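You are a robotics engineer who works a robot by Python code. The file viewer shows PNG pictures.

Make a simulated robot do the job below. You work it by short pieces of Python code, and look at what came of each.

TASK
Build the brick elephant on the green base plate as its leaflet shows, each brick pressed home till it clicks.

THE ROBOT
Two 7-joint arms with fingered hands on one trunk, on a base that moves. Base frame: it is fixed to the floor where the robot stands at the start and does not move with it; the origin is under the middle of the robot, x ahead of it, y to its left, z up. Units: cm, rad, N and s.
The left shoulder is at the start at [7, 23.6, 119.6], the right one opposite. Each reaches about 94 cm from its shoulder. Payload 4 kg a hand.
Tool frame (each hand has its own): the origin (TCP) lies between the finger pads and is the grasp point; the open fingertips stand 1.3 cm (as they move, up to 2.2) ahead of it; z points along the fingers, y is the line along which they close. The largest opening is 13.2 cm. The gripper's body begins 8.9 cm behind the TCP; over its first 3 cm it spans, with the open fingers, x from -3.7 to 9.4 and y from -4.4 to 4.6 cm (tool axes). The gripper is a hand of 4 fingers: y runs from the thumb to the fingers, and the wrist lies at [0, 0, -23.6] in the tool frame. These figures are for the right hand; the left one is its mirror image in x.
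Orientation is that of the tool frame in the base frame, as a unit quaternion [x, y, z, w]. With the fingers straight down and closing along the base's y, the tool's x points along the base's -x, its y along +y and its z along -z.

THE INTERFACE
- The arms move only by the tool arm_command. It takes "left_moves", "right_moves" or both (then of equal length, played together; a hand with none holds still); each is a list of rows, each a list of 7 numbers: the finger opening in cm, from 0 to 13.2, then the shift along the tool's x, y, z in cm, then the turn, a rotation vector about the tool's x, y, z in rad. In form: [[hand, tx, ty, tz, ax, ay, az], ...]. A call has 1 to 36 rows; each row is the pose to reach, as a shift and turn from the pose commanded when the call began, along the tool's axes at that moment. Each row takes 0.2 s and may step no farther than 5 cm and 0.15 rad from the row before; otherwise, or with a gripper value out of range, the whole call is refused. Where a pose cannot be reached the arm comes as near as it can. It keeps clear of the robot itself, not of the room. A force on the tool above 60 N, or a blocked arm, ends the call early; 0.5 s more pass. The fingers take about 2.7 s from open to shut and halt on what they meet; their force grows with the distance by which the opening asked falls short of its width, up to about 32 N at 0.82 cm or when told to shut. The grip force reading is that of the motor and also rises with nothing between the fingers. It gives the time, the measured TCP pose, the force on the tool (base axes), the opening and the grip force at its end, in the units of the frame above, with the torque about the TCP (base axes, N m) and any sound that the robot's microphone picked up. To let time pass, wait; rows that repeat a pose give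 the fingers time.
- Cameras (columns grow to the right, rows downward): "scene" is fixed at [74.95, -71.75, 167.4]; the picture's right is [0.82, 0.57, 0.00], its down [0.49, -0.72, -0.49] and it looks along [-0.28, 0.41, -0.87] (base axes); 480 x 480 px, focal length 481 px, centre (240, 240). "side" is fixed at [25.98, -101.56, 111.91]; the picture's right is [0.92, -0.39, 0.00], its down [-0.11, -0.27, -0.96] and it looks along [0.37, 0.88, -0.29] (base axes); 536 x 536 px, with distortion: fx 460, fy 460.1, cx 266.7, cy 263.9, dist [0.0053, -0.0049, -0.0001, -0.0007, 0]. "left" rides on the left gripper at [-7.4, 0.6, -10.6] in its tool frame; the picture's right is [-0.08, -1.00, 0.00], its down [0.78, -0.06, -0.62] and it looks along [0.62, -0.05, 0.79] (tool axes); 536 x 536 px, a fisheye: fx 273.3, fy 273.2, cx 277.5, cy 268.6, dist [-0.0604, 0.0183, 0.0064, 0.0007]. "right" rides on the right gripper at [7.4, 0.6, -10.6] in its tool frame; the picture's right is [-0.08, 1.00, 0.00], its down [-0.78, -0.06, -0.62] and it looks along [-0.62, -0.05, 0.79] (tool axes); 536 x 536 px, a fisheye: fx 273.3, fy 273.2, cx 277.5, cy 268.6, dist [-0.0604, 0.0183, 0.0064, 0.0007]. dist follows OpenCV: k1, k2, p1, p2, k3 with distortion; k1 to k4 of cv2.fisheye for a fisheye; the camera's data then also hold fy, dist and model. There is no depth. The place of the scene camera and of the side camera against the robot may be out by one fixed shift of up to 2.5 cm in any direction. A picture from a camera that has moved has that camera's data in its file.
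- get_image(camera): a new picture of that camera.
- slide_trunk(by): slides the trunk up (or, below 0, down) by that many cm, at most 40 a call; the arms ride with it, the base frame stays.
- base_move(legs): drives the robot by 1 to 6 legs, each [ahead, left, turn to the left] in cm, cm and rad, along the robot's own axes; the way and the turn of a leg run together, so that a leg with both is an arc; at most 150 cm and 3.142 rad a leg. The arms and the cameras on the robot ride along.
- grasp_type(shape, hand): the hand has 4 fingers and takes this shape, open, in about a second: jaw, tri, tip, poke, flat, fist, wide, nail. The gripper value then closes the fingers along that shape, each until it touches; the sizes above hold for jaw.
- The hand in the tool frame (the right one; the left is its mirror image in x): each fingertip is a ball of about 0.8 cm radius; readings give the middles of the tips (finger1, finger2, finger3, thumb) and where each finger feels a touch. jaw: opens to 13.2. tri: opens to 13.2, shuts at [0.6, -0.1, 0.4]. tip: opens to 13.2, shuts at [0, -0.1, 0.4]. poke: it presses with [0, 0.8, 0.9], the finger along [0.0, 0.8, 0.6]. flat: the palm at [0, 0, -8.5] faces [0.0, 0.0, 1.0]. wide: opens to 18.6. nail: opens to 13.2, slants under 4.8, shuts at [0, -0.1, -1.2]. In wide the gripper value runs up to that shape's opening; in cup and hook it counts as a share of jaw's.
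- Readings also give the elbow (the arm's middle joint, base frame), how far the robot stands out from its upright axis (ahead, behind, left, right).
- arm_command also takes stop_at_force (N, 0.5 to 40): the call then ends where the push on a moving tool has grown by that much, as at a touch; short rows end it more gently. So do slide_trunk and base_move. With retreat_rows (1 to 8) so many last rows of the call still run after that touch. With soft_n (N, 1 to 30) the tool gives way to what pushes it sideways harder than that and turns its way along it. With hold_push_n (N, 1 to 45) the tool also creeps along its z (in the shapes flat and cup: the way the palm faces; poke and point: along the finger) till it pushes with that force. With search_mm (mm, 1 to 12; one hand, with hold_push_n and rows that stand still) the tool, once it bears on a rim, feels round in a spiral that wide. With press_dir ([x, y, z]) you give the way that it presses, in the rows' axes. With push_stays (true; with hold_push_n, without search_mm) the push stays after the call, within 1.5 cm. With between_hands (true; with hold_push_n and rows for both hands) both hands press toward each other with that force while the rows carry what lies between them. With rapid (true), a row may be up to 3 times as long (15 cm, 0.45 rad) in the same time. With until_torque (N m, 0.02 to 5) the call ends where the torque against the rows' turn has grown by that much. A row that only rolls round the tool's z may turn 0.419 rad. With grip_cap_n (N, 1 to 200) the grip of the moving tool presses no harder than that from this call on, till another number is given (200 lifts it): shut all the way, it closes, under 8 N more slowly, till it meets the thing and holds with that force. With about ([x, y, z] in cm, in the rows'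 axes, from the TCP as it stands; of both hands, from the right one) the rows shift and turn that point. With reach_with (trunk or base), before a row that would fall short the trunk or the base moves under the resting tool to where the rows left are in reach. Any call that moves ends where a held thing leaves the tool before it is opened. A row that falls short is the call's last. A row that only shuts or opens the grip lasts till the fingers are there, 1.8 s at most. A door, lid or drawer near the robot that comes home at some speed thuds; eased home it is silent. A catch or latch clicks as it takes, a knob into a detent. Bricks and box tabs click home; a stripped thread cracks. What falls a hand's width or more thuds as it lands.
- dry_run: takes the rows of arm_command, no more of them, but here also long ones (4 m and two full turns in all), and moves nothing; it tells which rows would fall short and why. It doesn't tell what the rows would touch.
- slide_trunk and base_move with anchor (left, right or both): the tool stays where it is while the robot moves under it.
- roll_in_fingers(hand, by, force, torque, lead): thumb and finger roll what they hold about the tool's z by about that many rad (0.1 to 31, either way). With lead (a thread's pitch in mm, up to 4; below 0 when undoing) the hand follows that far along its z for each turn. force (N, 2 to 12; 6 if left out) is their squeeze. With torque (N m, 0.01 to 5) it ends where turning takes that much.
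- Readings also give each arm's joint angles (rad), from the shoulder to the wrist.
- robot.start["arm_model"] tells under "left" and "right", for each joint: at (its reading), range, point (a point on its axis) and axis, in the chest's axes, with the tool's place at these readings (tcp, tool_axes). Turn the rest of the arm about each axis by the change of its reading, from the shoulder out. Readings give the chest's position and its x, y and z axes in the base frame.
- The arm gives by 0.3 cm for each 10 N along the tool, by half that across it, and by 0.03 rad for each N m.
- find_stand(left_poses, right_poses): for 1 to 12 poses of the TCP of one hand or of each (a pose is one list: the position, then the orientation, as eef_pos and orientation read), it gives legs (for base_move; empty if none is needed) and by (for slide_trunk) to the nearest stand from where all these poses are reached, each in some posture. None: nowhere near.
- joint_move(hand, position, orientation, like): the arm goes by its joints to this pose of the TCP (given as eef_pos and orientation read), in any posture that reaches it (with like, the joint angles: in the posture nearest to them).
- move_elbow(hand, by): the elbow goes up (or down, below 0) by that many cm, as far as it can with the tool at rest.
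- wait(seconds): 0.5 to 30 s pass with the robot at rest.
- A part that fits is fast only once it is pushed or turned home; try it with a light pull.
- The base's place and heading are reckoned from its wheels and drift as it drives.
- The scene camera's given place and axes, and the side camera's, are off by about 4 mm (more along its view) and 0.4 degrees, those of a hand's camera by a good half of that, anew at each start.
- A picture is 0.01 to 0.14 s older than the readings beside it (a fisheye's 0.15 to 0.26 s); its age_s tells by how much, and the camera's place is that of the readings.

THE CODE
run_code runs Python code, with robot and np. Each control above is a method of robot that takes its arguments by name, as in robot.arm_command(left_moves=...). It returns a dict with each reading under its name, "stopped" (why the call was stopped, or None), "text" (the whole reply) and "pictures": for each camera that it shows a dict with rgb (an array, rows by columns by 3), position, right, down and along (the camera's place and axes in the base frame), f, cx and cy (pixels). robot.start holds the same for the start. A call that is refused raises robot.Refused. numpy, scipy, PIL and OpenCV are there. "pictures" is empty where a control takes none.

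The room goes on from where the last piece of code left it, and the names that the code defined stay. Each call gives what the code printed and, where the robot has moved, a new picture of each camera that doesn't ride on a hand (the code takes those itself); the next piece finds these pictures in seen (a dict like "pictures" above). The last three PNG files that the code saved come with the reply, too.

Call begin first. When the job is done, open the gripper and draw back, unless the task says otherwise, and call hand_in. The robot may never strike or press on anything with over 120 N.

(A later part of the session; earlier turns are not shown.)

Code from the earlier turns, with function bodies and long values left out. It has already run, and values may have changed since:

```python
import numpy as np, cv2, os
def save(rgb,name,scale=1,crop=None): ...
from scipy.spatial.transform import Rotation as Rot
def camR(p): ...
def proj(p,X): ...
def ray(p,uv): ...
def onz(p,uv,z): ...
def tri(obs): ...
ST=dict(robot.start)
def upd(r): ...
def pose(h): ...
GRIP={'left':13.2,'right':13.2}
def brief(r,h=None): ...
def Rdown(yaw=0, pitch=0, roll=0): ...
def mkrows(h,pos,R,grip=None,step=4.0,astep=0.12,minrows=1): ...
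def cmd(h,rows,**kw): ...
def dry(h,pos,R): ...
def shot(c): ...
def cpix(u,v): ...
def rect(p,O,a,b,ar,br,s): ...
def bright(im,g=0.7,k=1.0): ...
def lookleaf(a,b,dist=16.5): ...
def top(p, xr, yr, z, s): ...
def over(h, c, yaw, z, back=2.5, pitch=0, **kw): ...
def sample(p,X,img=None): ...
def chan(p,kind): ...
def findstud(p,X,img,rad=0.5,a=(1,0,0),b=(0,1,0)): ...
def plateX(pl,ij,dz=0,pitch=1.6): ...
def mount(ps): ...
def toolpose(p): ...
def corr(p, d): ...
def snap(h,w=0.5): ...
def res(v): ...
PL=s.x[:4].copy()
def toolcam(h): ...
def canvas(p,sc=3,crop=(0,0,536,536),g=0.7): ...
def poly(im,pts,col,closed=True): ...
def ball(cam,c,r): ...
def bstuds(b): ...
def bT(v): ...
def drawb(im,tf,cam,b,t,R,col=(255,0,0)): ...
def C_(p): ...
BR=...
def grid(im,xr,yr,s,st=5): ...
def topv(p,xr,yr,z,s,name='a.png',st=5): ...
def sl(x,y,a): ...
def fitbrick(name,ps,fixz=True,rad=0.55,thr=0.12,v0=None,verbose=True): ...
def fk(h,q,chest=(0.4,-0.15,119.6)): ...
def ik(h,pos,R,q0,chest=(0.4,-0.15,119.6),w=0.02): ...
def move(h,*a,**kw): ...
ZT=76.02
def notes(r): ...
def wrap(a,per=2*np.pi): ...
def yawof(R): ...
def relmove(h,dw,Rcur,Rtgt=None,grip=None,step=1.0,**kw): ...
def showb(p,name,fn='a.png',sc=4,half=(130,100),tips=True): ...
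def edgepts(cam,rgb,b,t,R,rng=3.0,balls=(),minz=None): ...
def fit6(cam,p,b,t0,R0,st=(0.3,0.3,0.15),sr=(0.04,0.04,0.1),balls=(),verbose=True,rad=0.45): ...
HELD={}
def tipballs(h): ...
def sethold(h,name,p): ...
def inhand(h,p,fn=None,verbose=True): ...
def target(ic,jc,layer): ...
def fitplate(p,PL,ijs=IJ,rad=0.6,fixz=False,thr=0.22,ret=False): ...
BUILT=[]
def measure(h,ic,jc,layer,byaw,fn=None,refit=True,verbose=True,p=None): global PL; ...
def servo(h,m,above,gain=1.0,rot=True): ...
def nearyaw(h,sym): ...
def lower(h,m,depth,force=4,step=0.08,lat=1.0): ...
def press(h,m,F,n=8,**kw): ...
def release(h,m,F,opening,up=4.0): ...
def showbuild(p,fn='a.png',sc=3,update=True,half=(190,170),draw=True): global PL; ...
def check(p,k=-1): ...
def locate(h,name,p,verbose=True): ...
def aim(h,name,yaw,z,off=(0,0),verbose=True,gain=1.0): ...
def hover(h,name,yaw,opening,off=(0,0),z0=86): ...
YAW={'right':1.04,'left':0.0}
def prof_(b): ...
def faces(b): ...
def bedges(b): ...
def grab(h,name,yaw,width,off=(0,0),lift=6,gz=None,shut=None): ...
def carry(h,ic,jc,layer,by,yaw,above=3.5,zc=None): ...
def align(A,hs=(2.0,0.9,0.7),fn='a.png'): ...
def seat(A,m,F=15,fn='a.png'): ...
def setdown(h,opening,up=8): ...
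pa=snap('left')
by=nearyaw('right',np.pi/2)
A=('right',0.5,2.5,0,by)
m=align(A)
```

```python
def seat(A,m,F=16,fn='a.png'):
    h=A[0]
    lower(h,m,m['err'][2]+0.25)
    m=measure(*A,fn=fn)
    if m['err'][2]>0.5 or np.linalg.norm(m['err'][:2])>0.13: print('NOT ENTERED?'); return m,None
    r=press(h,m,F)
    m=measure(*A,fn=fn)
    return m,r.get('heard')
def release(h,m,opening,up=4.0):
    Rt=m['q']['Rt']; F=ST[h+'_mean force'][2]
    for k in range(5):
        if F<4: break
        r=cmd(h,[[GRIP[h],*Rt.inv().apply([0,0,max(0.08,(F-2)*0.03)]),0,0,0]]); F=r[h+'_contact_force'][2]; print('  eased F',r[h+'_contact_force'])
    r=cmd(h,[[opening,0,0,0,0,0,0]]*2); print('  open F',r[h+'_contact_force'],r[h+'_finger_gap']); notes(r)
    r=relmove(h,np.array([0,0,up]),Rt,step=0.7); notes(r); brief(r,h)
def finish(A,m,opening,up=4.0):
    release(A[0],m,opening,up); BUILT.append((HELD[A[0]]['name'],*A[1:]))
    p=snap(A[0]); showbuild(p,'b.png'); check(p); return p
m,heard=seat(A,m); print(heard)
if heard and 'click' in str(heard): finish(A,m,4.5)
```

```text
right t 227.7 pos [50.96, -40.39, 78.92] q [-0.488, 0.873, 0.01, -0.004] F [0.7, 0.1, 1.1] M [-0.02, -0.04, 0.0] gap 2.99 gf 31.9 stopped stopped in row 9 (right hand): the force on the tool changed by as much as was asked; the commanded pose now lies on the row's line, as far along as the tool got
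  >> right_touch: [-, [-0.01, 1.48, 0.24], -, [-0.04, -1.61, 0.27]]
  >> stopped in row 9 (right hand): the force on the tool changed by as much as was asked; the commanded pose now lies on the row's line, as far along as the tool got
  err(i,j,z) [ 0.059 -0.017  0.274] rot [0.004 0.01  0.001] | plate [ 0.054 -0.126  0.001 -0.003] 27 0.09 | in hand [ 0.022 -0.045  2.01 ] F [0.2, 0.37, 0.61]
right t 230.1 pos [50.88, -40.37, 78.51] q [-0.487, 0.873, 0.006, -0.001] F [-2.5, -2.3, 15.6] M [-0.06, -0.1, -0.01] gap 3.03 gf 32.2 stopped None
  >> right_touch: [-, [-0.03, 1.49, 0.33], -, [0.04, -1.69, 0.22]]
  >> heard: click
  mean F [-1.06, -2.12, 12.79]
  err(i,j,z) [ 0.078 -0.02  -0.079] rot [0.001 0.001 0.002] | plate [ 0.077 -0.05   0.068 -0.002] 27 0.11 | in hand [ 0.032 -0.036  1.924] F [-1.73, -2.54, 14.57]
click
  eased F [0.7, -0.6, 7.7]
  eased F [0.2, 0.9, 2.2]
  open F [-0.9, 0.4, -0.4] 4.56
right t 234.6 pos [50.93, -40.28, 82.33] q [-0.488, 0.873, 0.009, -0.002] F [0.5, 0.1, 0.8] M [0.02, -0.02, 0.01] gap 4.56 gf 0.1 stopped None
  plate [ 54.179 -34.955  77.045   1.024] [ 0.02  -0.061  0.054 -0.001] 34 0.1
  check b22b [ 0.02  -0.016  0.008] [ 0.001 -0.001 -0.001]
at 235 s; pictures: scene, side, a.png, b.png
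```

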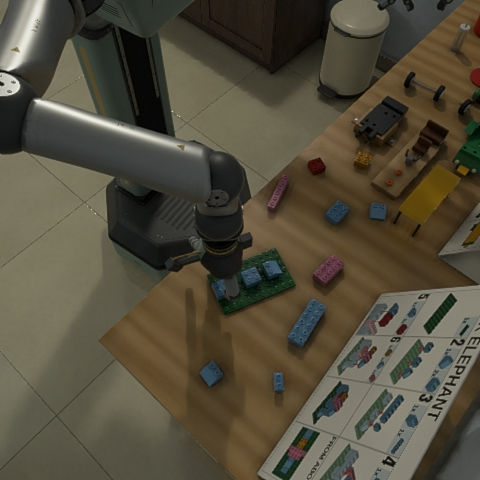

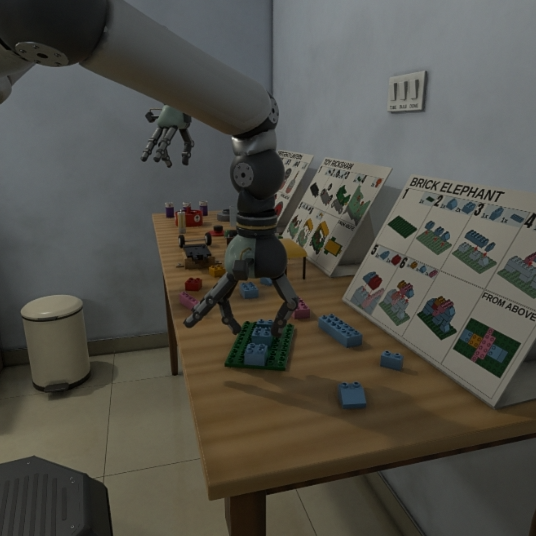

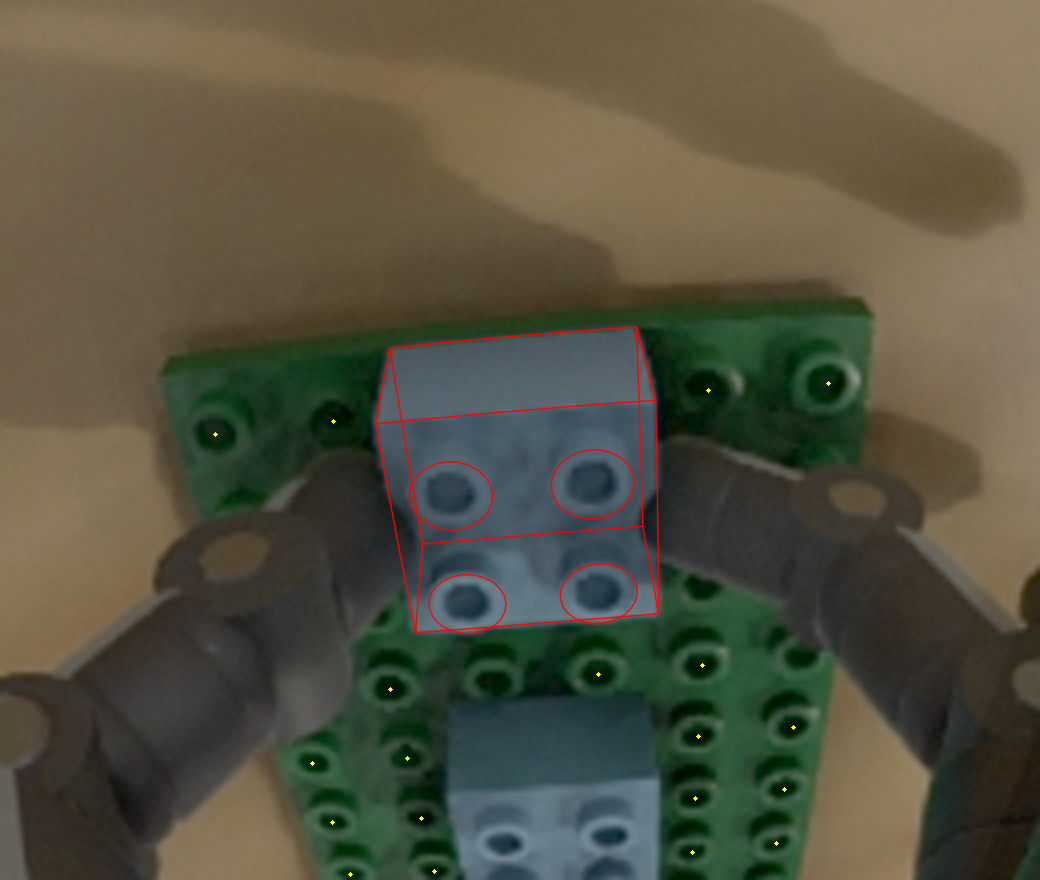

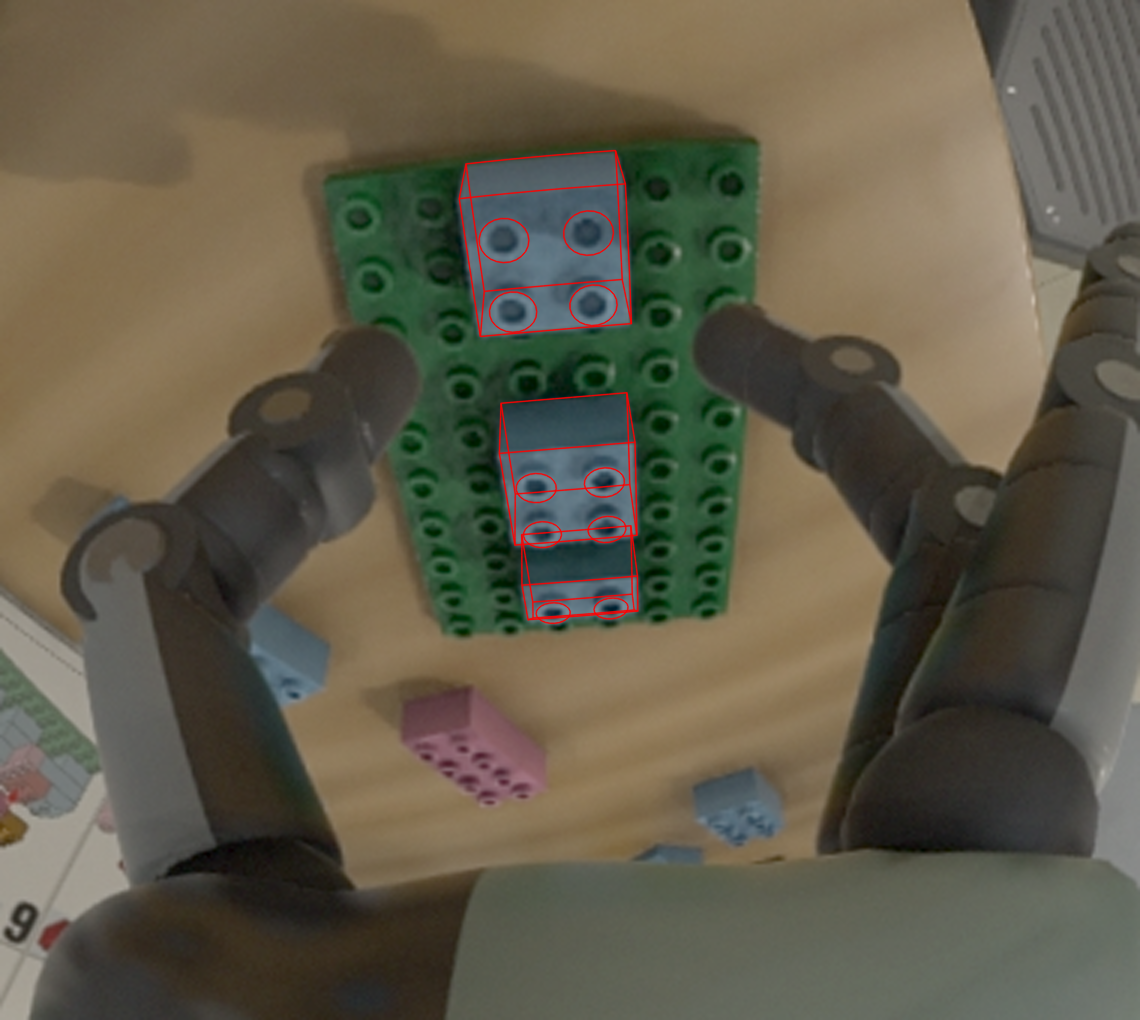

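```python
hover('right','b26',1.595,4.5,z0=87)
```

```text
right t 238.1 pos [68.96, -36.75, 86.62] q [0.715, -0.699, -0.001, -0.001] F [-0.2, -0.5, 0.9] M [0.03, 0.05, -0.03] gap 4.49 gf 0.1 stopped None
[1.787, 0.421, -2.295, 0.777, -1.237, 0.586, -1.21]
   b26 [ 68.569 -36.56   76.02    1.589] z 75.92 edges 113
   aim d [-0.474  0.137 -6.093] dyaw -0.004
   b26 [ 68.595 -36.549  76.02    1.592] z 76.0 edges 116
   aim d [ 0.346  0.103 -0.808] dyaw 0.002
at 242 s; pictures: scene, side, a.png
```

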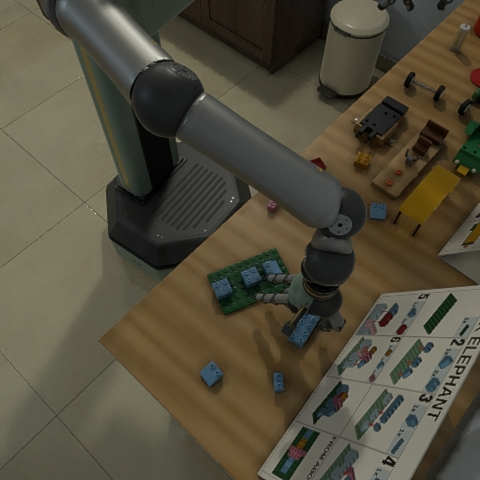

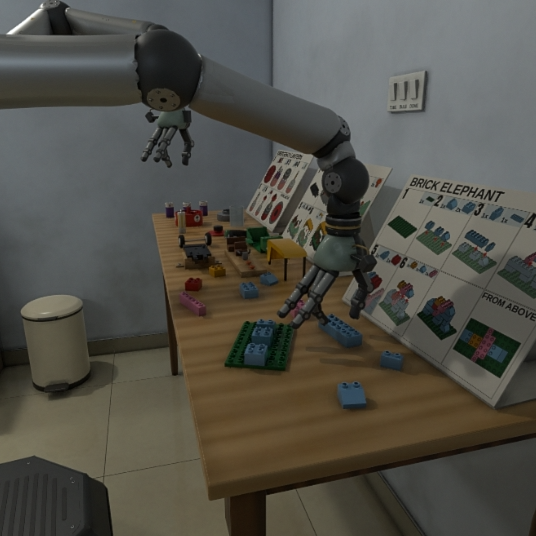

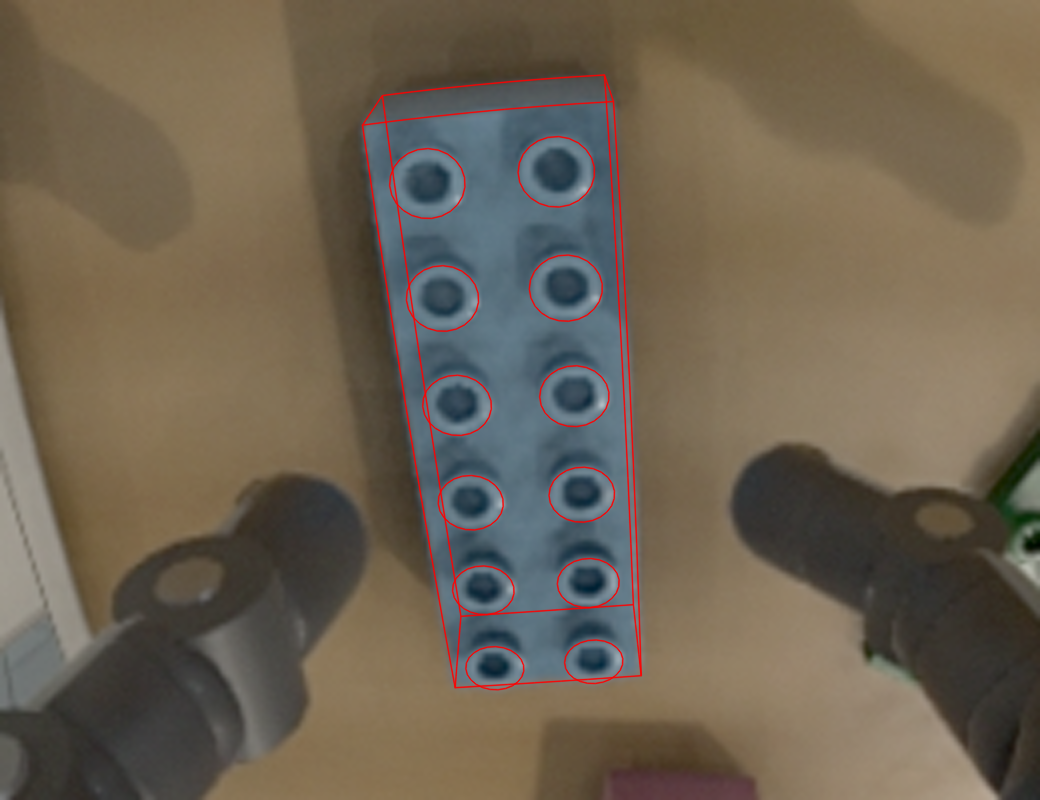

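```python
aim('right','b26',1.595,ZT+3.5)
grab('right','b26',1.595,3.2,lift=7,gz=1.92)
carry('right',2.5,2.5,1,0,PL[3])
by=nearyaw('right',np.pi); A=('right',2.5,2.5,1,by)
m=align(A)
```

```text
b26 [ 68.633 -36.635  76.02    1.59 ] z 75.93 edges 116
   aim d [ 0.042 -0.069 -0.492] dyaw 0.002
   b26 [ 68.59  -36.614  76.02    1.591] z 76.02 edges 116
   aim d [ 0.029  0.082 -0.882] dyaw 0.002
   b26 [ 68.541 -36.606  76.02    1.59 ] z 75.84 edges 116
   aim d [-0.011  0.104 -0.723] dyaw -0.006
  grip point in tool [-0.012 -0.058  1.998] F [-0.42, 0.36, 0.55]
right t 248.2 pos [68.38, -36.72, 77.91] q [0.713, -0.701, 0.0, 0.002] F [-1.5, 0.5, 0.3] M [0.03, 0.06, 0.01] gap 2.84 gf 29.3 stopped None
  >> right_touch: [-, [-0.04, 1.56, 0.46], [-2.75, 8.62, 0.8], [-0.09, -1.62, 0.31]]
[[2.31, 8.07, 0.15], [-0.02, 1.84, 0.44], [-2.36, 7.94, 0.31], [-0.02, -2.36, 0.32]]
right t 250.7 pos [68.69, -36.67, 84.92] q [0.713, -0.702, 0.0, 0.002] F [0.0, 0.0, -0.6] M [-0.03, 0.01, 0.03] gap 2.84 gf 28.7 stopped None
  fit6 t [-0.044 -0.137  1.961] drot [ 0.029 -0.006  0.002] studs 12 edges 99 rms 0.4 sd [0.007 0.004 0.011 0.005 0.002 0.001]
  in hand: up axis in tool [ 0.007  0.031 -0.999] x axis [-1.     0.    -0.007]
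right t 253.6 pos [52.56, -37.73, 84.09] q [-0.49, 0.872, 0.002, 0.0] F [-0.6, -0.2, -0.4] M [0.02, 0.02, -0.03] gap 2.84 gf 28.6 stopped None
  >> right_touch: [-, [0.08, 1.49, 0.44], -, [0.04, -1.76, 0.34]]
[1.82, 0.995, -2.007, 1.686, -1.328, 0.108, -0.351]
  err(i,j,z) [-0.07  -0.196  3.589] rot [-0.032 -0.007  0.001] | plate [ 0.074  0.046  0.01  -0.   ] 13 0.06 | in hand [-0.01  -0.137  1.959] F [-0.53, -0.67, -0.26]
  err(i,j,z) [-0.052  0.226  1.901] rot [-0.    -0.005  0.001] | plate [ 0.101 -0.064  0.16  -0.001] 12 0.06 | in hand [-0.012 -0.142  1.959] F [-0.14, -0.01, -0.23]
  err(i,j,z) [-0.059 -0.053  0.839] rot [ 0.003 -0.006  0.002] | plate [ 0.059  0.012  0.077 -0.002] 12 0.08 | in hand [-0.023 -0.141  1.967] F [-0.37, -0.09, -0.6]
  err(i,j,z) [-0.023 -0.037  0.724] rot [-0.001  0.004  0.   ] | plate [ 0.015 -0.016  0.073  0.002] 13 0.07 | in hand [-0.021 -0.14   1.962] F [-0.11, -0.11, -0.03]
at 258 s; pictures: scene, side, a.png
```

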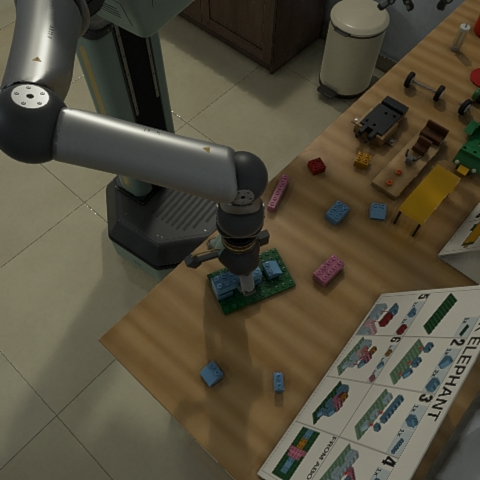

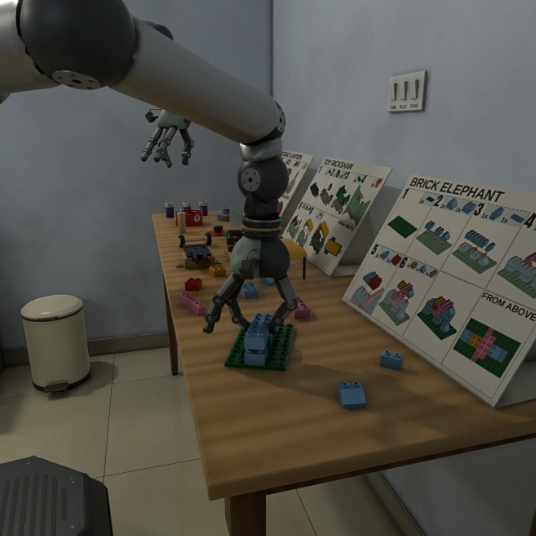

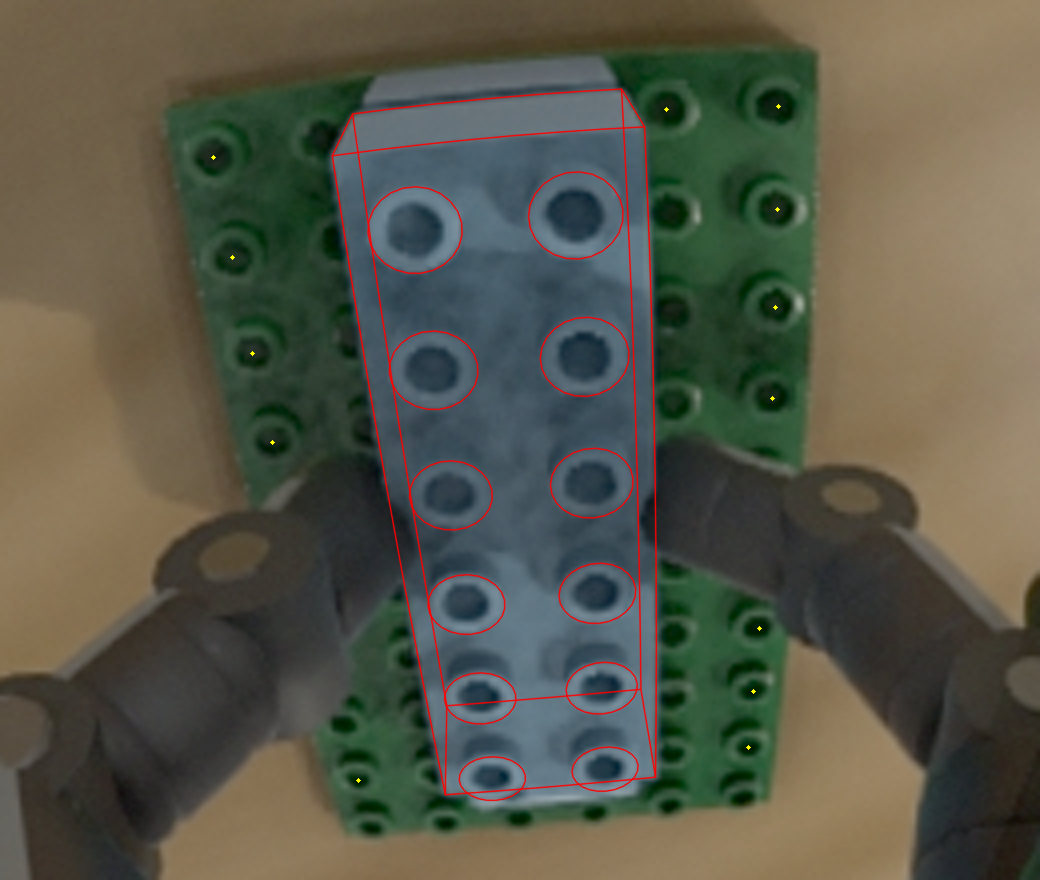

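```python
m,heard=seat(A,m,24); print(heard, ST['right_fingertips'])
if heard and 'click' in str(heard): finish(A,m,4.5)
```

```text
right t 259.7 pos [52.44, -37.43, 80.76] q [-0.49, 0.871, 0.01, -0.013] F [-0.7, 1.0, 1.4] M [-0.02, -0.03, 0.02] gap 2.83 gf 28.6 stopped stopped in row 7 (right hand): the force on the tool changed by as much as was asked; the commanded pose now lies on the row's line, as far along as the tool got
  >> right_touch: [-, [0.01, 1.45, 0.35], -, [-0.01, -1.7, 0.36]]
  >> stopped in row 7 (right hand): the force on the tool changed by as much as was asked; the commanded pose now lies on the row's line, as far along as the tool got
  err(i,j,z) [0.094 0.188 0.384] rot [-0.008 -0.002  0.001] | plate [ 0.158  0.043  0.089 -0.001] 13 0.12 | in hand [-0.031 -0.15   1.949] F [0.15, 0.31, 0.9]
NOT ENTERED?
None [[2.26, 7.74, 0.32], [-0.02, 1.84, 0.44], [-2.31, 7.87, 0.35], [-0.02, -2.36, 0.32]]
at 260 s; pictures: scene, side, a.png
```

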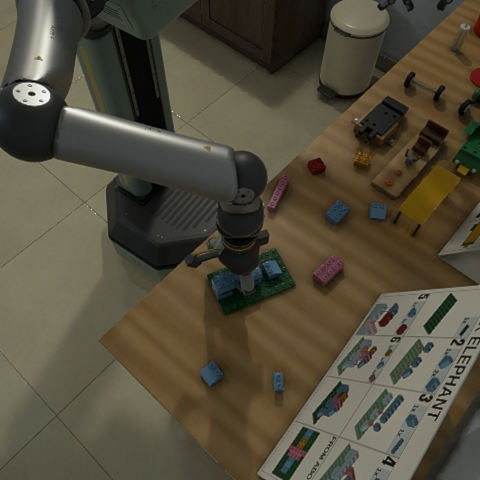

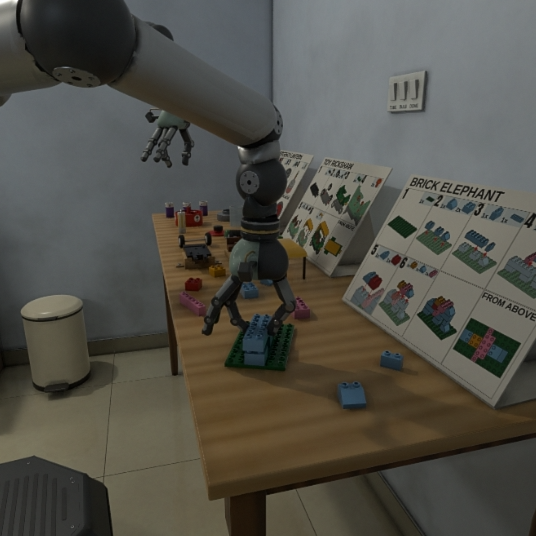

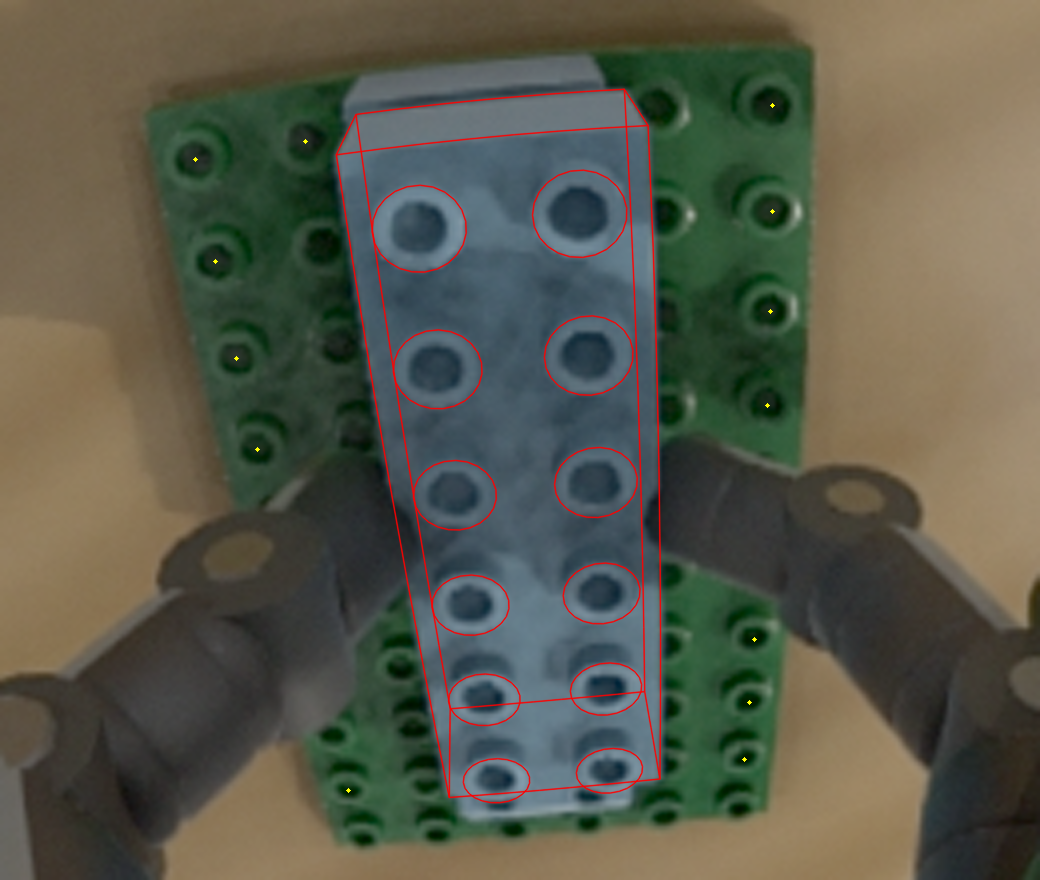

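```python
def trim(A,m,above=0.58,tol=0.06,n=5,gain=0.8):
    h=A[0]
    for k in range(n):
        if np.linalg.norm(m['err'][:2]-[0.02,0])<tol and m['err'][2]<above+0.12 and abs(m['er']).max()<0.015: break
        q=m['q']; dl=(m['tg']-m['tb']+Rot.from_euler('z',m['v'][3]).apply([0.02,0,0]))*[gain,gain,0]; dl[2]=above-m['err'][2]
        Rt=m['Rg']*HELD[h]['R'].inv() if abs(m['er']).max()>0.012 else None
        if Rt is not None: dl+=q['Rt'].apply(HELD[h]['t'])-Rt.apply(HELD[h]['t'])
        relmove(h,dl,q['Rt'],Rt); m=measure(*A)
    return m
m=trim(A,m)
```

```text
err(i,j,z) [0.047 0.059 0.538] rot [0.006 0.008 0.002] | plate [-0.002  0.064  0.08  -0.001] 12 0.09 | in hand [-0.017 -0.169  1.97 ] F [-0.01, -0.14, 0.1]
  err(i,j,z) [-0.013 -0.009  0.512] rot [0.005 0.003 0.002] | plate [ 0.103  0.043 -0.025 -0.001] 14 0.06 | in hand [-0.028 -0.168  1.979] F [0.15, -0.26, 0.07]
at 262 s; pictures: scene, side
```

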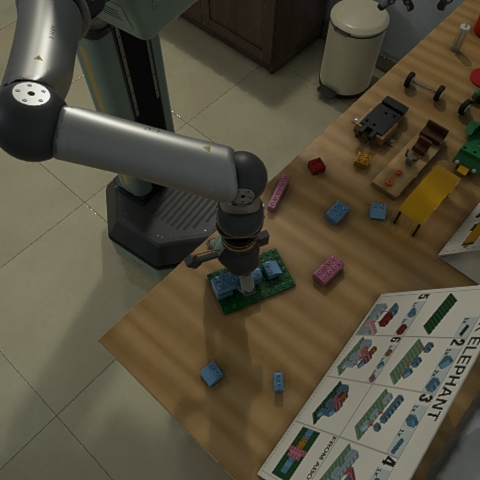

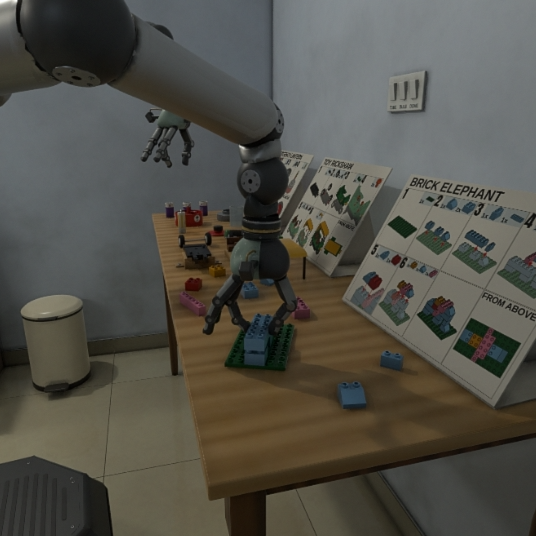

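```python
m,heard=seat(A,m,24); print(heard, ST['right_fingertips'])
if heard and 'click' in str(heard): finish(A,m,4.5)
```

```text
right t 264.1 pos [52.56, -37.72, 80.79] q [-0.49, 0.872, 0.011, -0.012] F [0.3, 0.4, 0.8] M [-0.03, -0.05, 0.0] gap 2.83 gf 28.2 stopped stopped in row 6 (right hand): the force on the tool changed by as much as was asked; the commanded pose now lies on the row's line, as far along as the tool got
  >> right_touch: [-, [0.03, 1.44, 0.46], -, [0.02, -1.75, 0.24]]
  >> stopped in row 6 (right hand): the force on the tool changed by as much as was asked; the commanded pose now lies on the row's line, as far along as the tool got
  err(i,j,z) [ 0.041 -0.03   0.295] rot [ 0.007 -0.006  0.002] | plate [-0.018  0.073  0.136 -0.001] 14 0.07 | in hand [-0.043 -0.178  1.967] F [0.41, 0.12, 0.97]
right t 266.4 pos [52.52, -37.62, 80.33] q [-0.49, 0.872, 0.007, -0.011] F [-1.4, -5.5, 22.9] M [-0.05, -0.03, -0.01] gap 3.06 gf 31.8 stopped None
  >> right_touch: [-, [0.09, 1.53, 0.24], -, [-0.02, -1.69, 0.21]]
  mean F [-0.67, -3.55, 17.91]
  err(i,j,z) [ 0.031 -0.027 -0.005] rot [ 0.009 -0.003  0.001] | plate [ 0.155 -0.12  -0.05  -0.001] 16 0.09 | in hand [ 0.004 -0.096  1.713] F [-1.07, -5.15, 22.45]
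None [[2.26, 7.74, 0.32], [0.01, 1.95, 0.29], [-2.31, 7.87, 0.35], [0.04, -2.31, 0.18]]
at 267 s; pictures: scene, side, a.png
```

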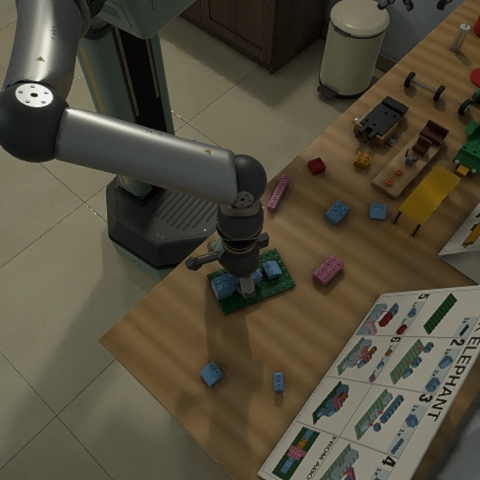

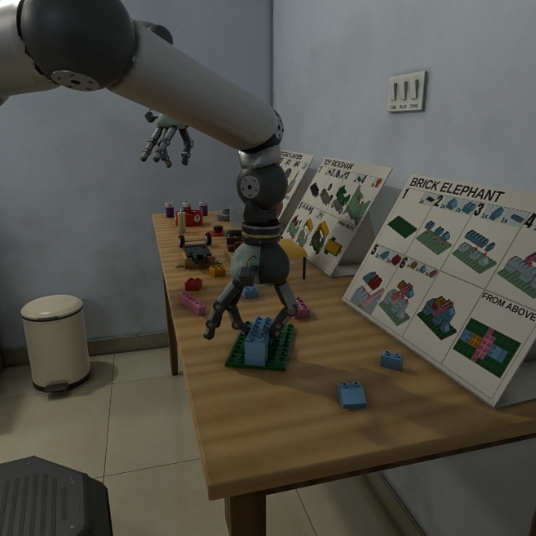

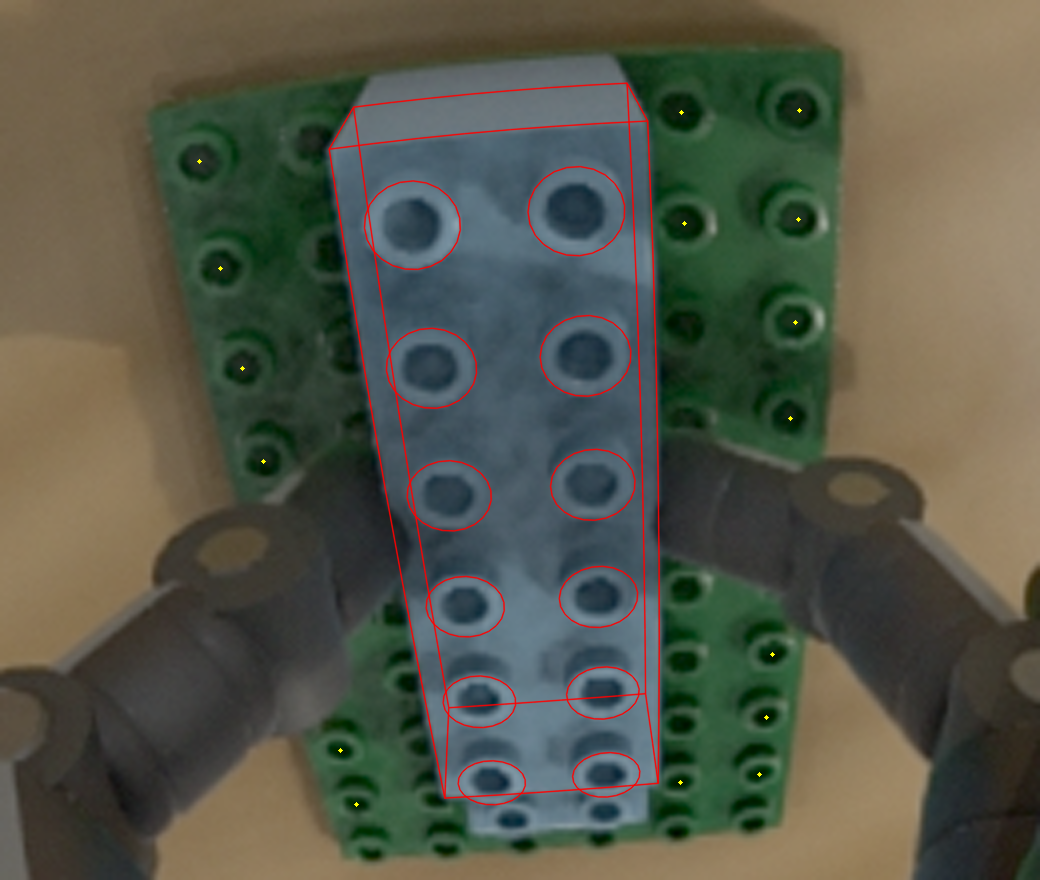

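```python
r=press('right',m,31,n=6); m=measure(*A,fn='a.png'); print(ST['right_fingertips'])
if 'click' in str(r.get('heard')): finish(A,m,4.5)
```

```text
right t 268.3 pos [52.7, -37.66, 80.19] q [-0.49, 0.872, 0.007, -0.01] F [-1.4, -5.7, 31.0] M [-0.03, -0.05, 0.03] gap 3.15 gf 31.9 stopped None
  >> right_touch: [-, [0.01, 1.61, 0.21], -, [-0.02, -1.6, 0.2]]
  >> heard: click
  mean F [-1.27, -5.36, 28.71]
  err(i,j,z) [ 0.038 -0.034 -0.045] rot [-0.01  -0.003  0.001] | plate [ 0.115 -0.009  0.075 -0.002] 15 0.05 | in hand [ 0.01  -0.047  1.632] F [-1.31, -5.35, 30.86]
[[2.26, 7.74, 0.32], [-0.01, 2.01, 0.27], [-2.31, 7.87, 0.35], [0.0, -2.18, 0.21]]
  eased F [1.4, -2.1, 12.2]
  eased F [2.4, -0.6, 8.0]
  eased F [0.3, 1.4, 2.7]
  open F [0.5, -1.2, 0.8] 4.51
right t 273.5 pos [52.54, -37.74, 84.25] q [-0.49, 0.872, 0.01, -0.013] F [0.8, -0.4, -0.6] M [0.0, 0.03, 0.01] gap 4.51 gf 0.1 stopped None
  plate [ 54.204 -35.044  76.994   1.022] [ 0.026 -0.089  0.003 -0.002] 21 0.07
  check b26 [ 0.003 -0.035 -0.003] [-0.011  0.002  0.   ]
at 274 s; pictures: scene, side, a.png, b.png
```

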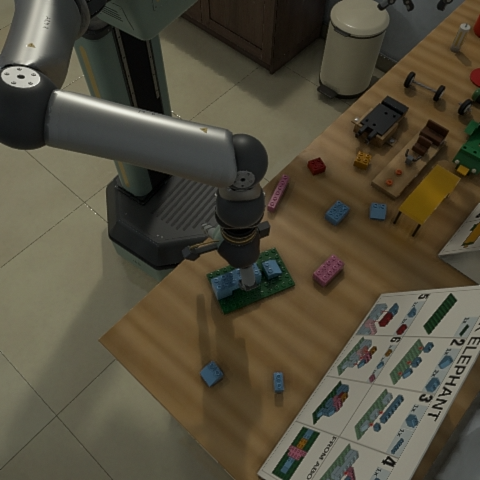

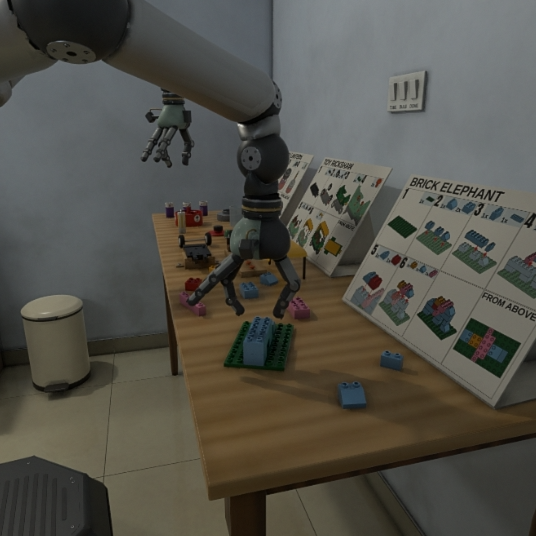

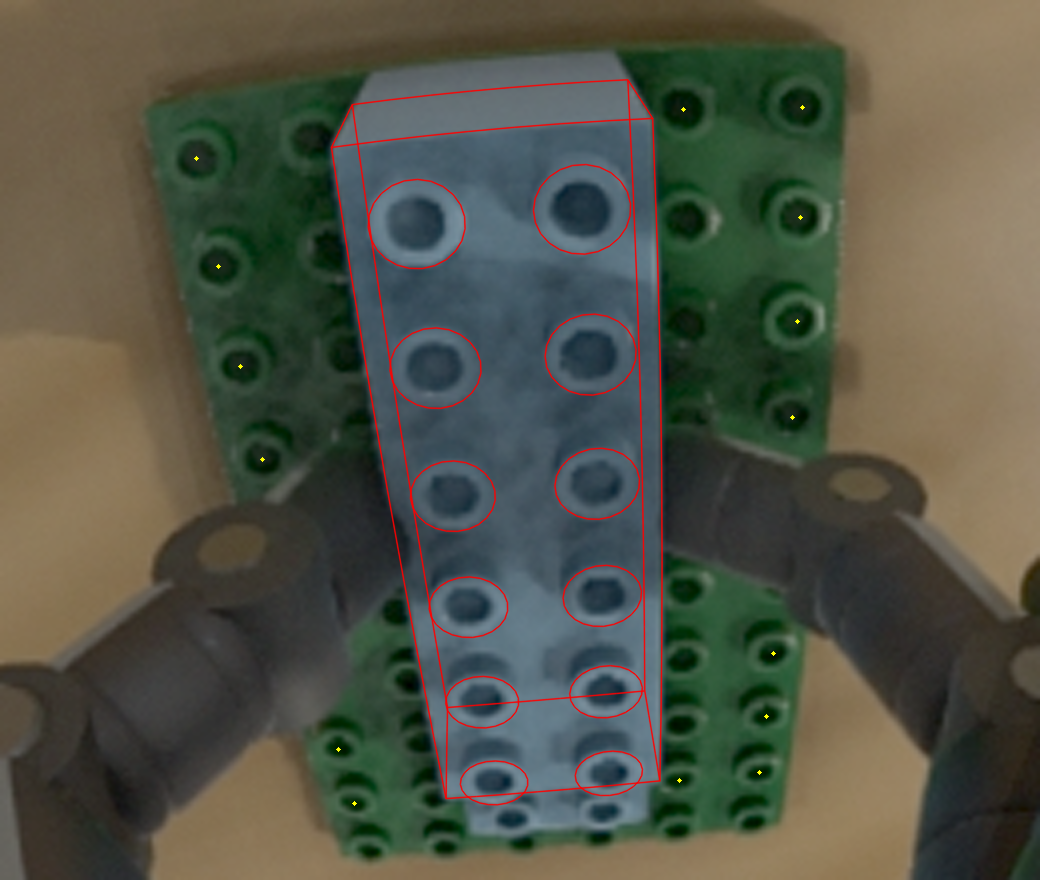

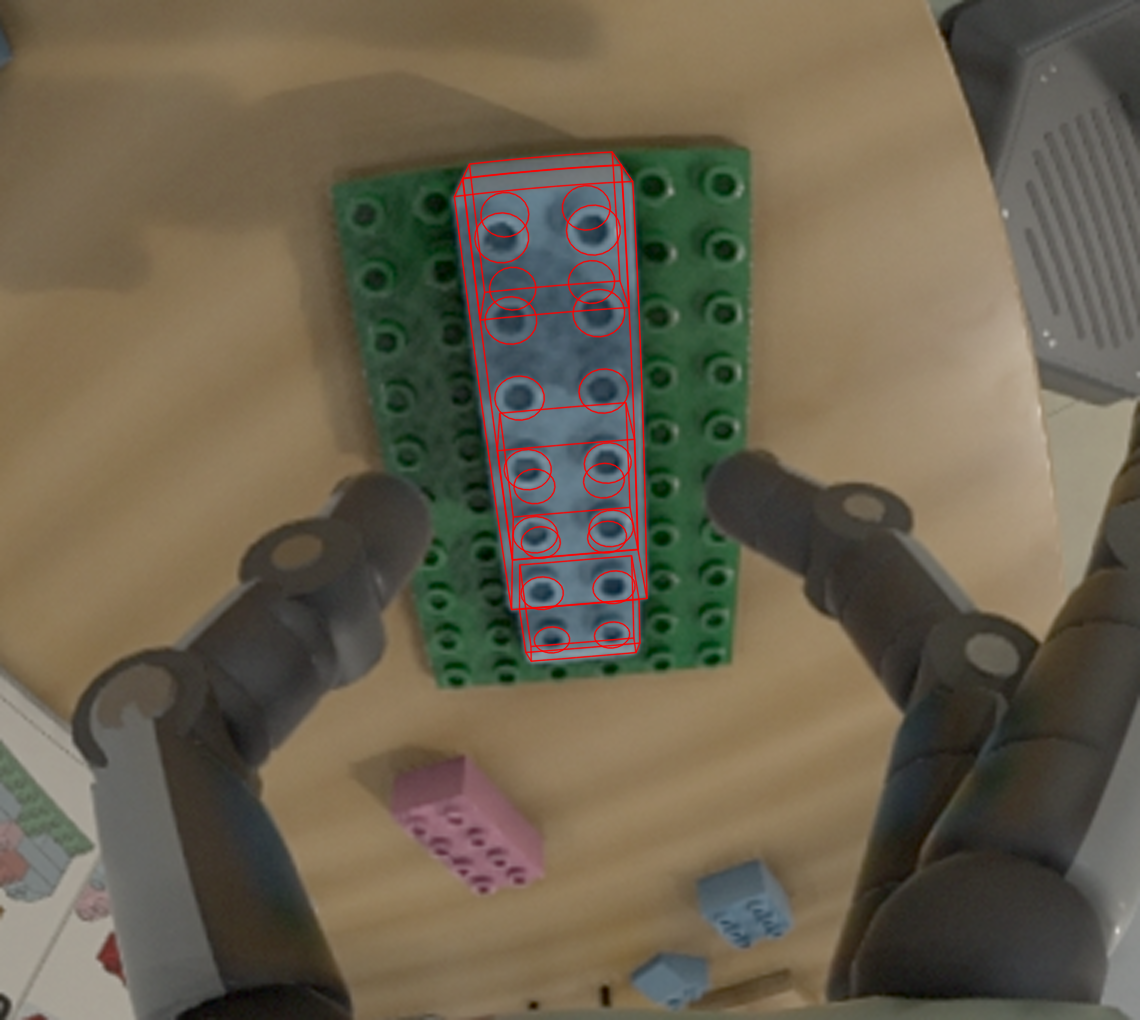

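```python
move('right',[56,-40,88],Rdown(0.8)); YAW['right']=0.8
dry('right',[70.1,-49.4,86],Rdown(0.63)); dry('right',[70.1,-49.4,77.8],Rdown(0.63))
```

```text
right t 274.9 pos [56.17, -39.88, 87.92] q [-0.386, 0.923, -0.001, 0.0] F [0.2, 0.1, 0.4] M [0.0, -0.02, 0.0] gap 4.51 gf 0.0 stopped None
right hand would fall short: row 3 (row 3: joint 3 at its end (1 is at the shoulder); short by 2.8 cm and 0.035 rad; another posture of the arm reaches the last pose; with reach_with the robot looks for a place from which the rows are in reach)
right fingertips at the last pose, as now bent (base frame): [[62.0, -42.4, 87.1], [68.2, -46.8, 85.4], [65.7, -39.7, 87.1], [71.9, -51.9, 85.4]]
right hand would fall short: row 3 (row 3: joint 3 at its end (1 is at the shoulder); short by 3.2 cm and 0.017 rad; another posture of the arm reaches the last pose; with reach_with the robot looks for a place from which the rows are in reach)
right fingertips at the last pose, as now bent (base frame): [[62.0, -42.4, 78.9], [68.2, -46.8, 77.2], [65.7, -39.6, 78.9], [71.9, -51.9, 77.2]]
at 275 s; pictures: scene, side
```

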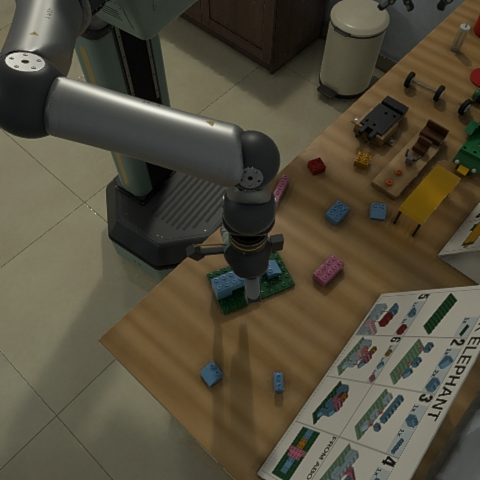

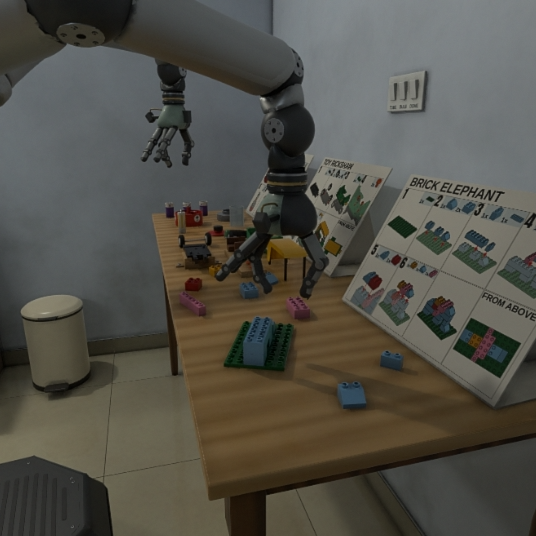

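```python
r=upd(robot.base_move(legs=[[6,0,0]])); print(r['robot x, y, heading'],r['stopped']); brief(r); notes(r)
def resync(h='right'):
    global PL
    old=PL.copy(); p=snap(h); q=C_(p); v,o,e=fitplate(q,PL,rad=0.75); print('plate',v-PL,len(o),e)
    PL=np.array([v[0],v[1],PL[2],v[3]]); Rz=Rot.from_euler('z',PL[3]-old[3])
    done=[b[0] for b in BUILT]
    for k,b in BR.items():
        if k not in done:
            t=Rz.apply(b['v'][:3]-old[:3])+PL[:3]; b['v']=np.array([t[0],t[1],ZT,b['v'][3]+PL[3]-old[3]])
    return p
p=resync(); showbuild(p)
```

```text
[6.01, 0.34, 0.004] None
left t 276.5 pos [61.05, 29.55, 102.63] q [0.892, -0.452, 0.001, 0.001] F [0.4, -0.1, 0.7] M [-0.02, 0.02, -0.04] gap 4.8 gf 0.1 stopped None
right t 276.5 pos [62.23, -39.83, 87.86] q [-0.387, 0.922, 0.0, 0.001] F [-0.8, -0.4, -0.6] M [0.02, -0.06, 0.0] gap 4.51 gf 0.1 stopped None
plate [-0.119  0.179 -0.013  0.003] 21 0.09986359465762007
  plate [ 54.085 -34.864  76.979   1.025] [ 0.    -0.    -0.012 -0.   ] 21 0.1
at 277 s; pictures: scene, side, a.png
```

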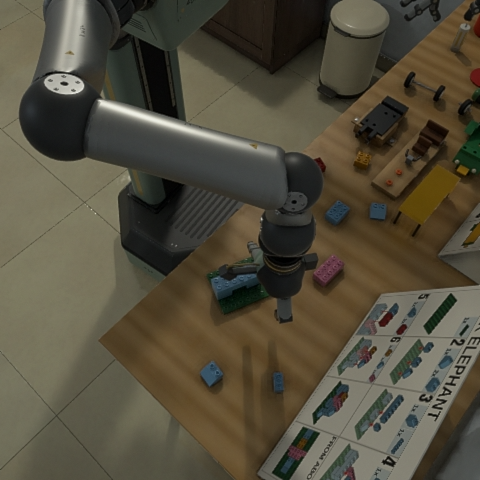

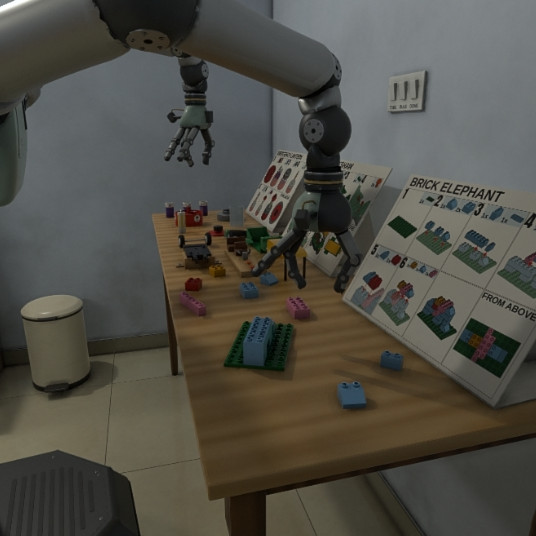

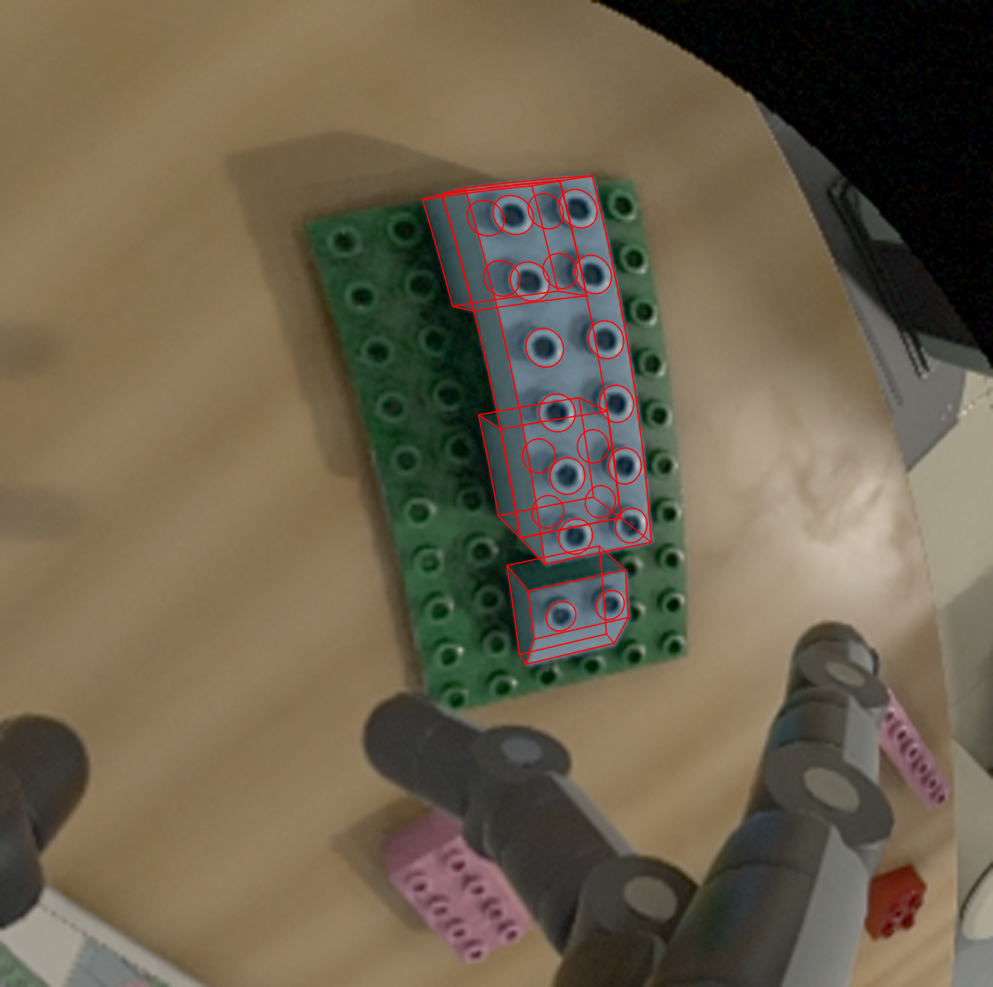

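```python
r=dry('right',[70.1,-49.3,77.8],Rdown(0.63))
if 'every row' in r['text']: hover('right','b12',0.63,4.5,z0=87)
```

```text
every row is in reach
right fingertips at the last pose, as now bent (base frame): [[62.2, -42.3, 79.1], [68.3, -46.7, 77.4], [65.9, -39.6, 79.1], [72.0, -51.8, 77.5]]
right t 278.4 pos [70.13, -49.23, 87.19] q [-0.312, 0.95, -0.001, -0.002] F [0.6, 0.7, -0.9] M [-0.02, -0.02, 0.0] gap 4.51 gf 0.0 stopped None
[1.812, 0.663, -2.232, 0.787, -1.332, 0.489, -0.513]
   b12 [ 70.072 -49.442  76.02    0.641] z 75.99 edges 58
   aim d [-0.18  -0.073 -6.532] dyaw 0.004
   b12 [ 70.03  -49.568  76.02    0.641] z 75.95 edges 53
   aim d [ 0.085 -0.194 -0.523] dyaw 0.006
at 283 s; pictures: scene, side, a.png
```

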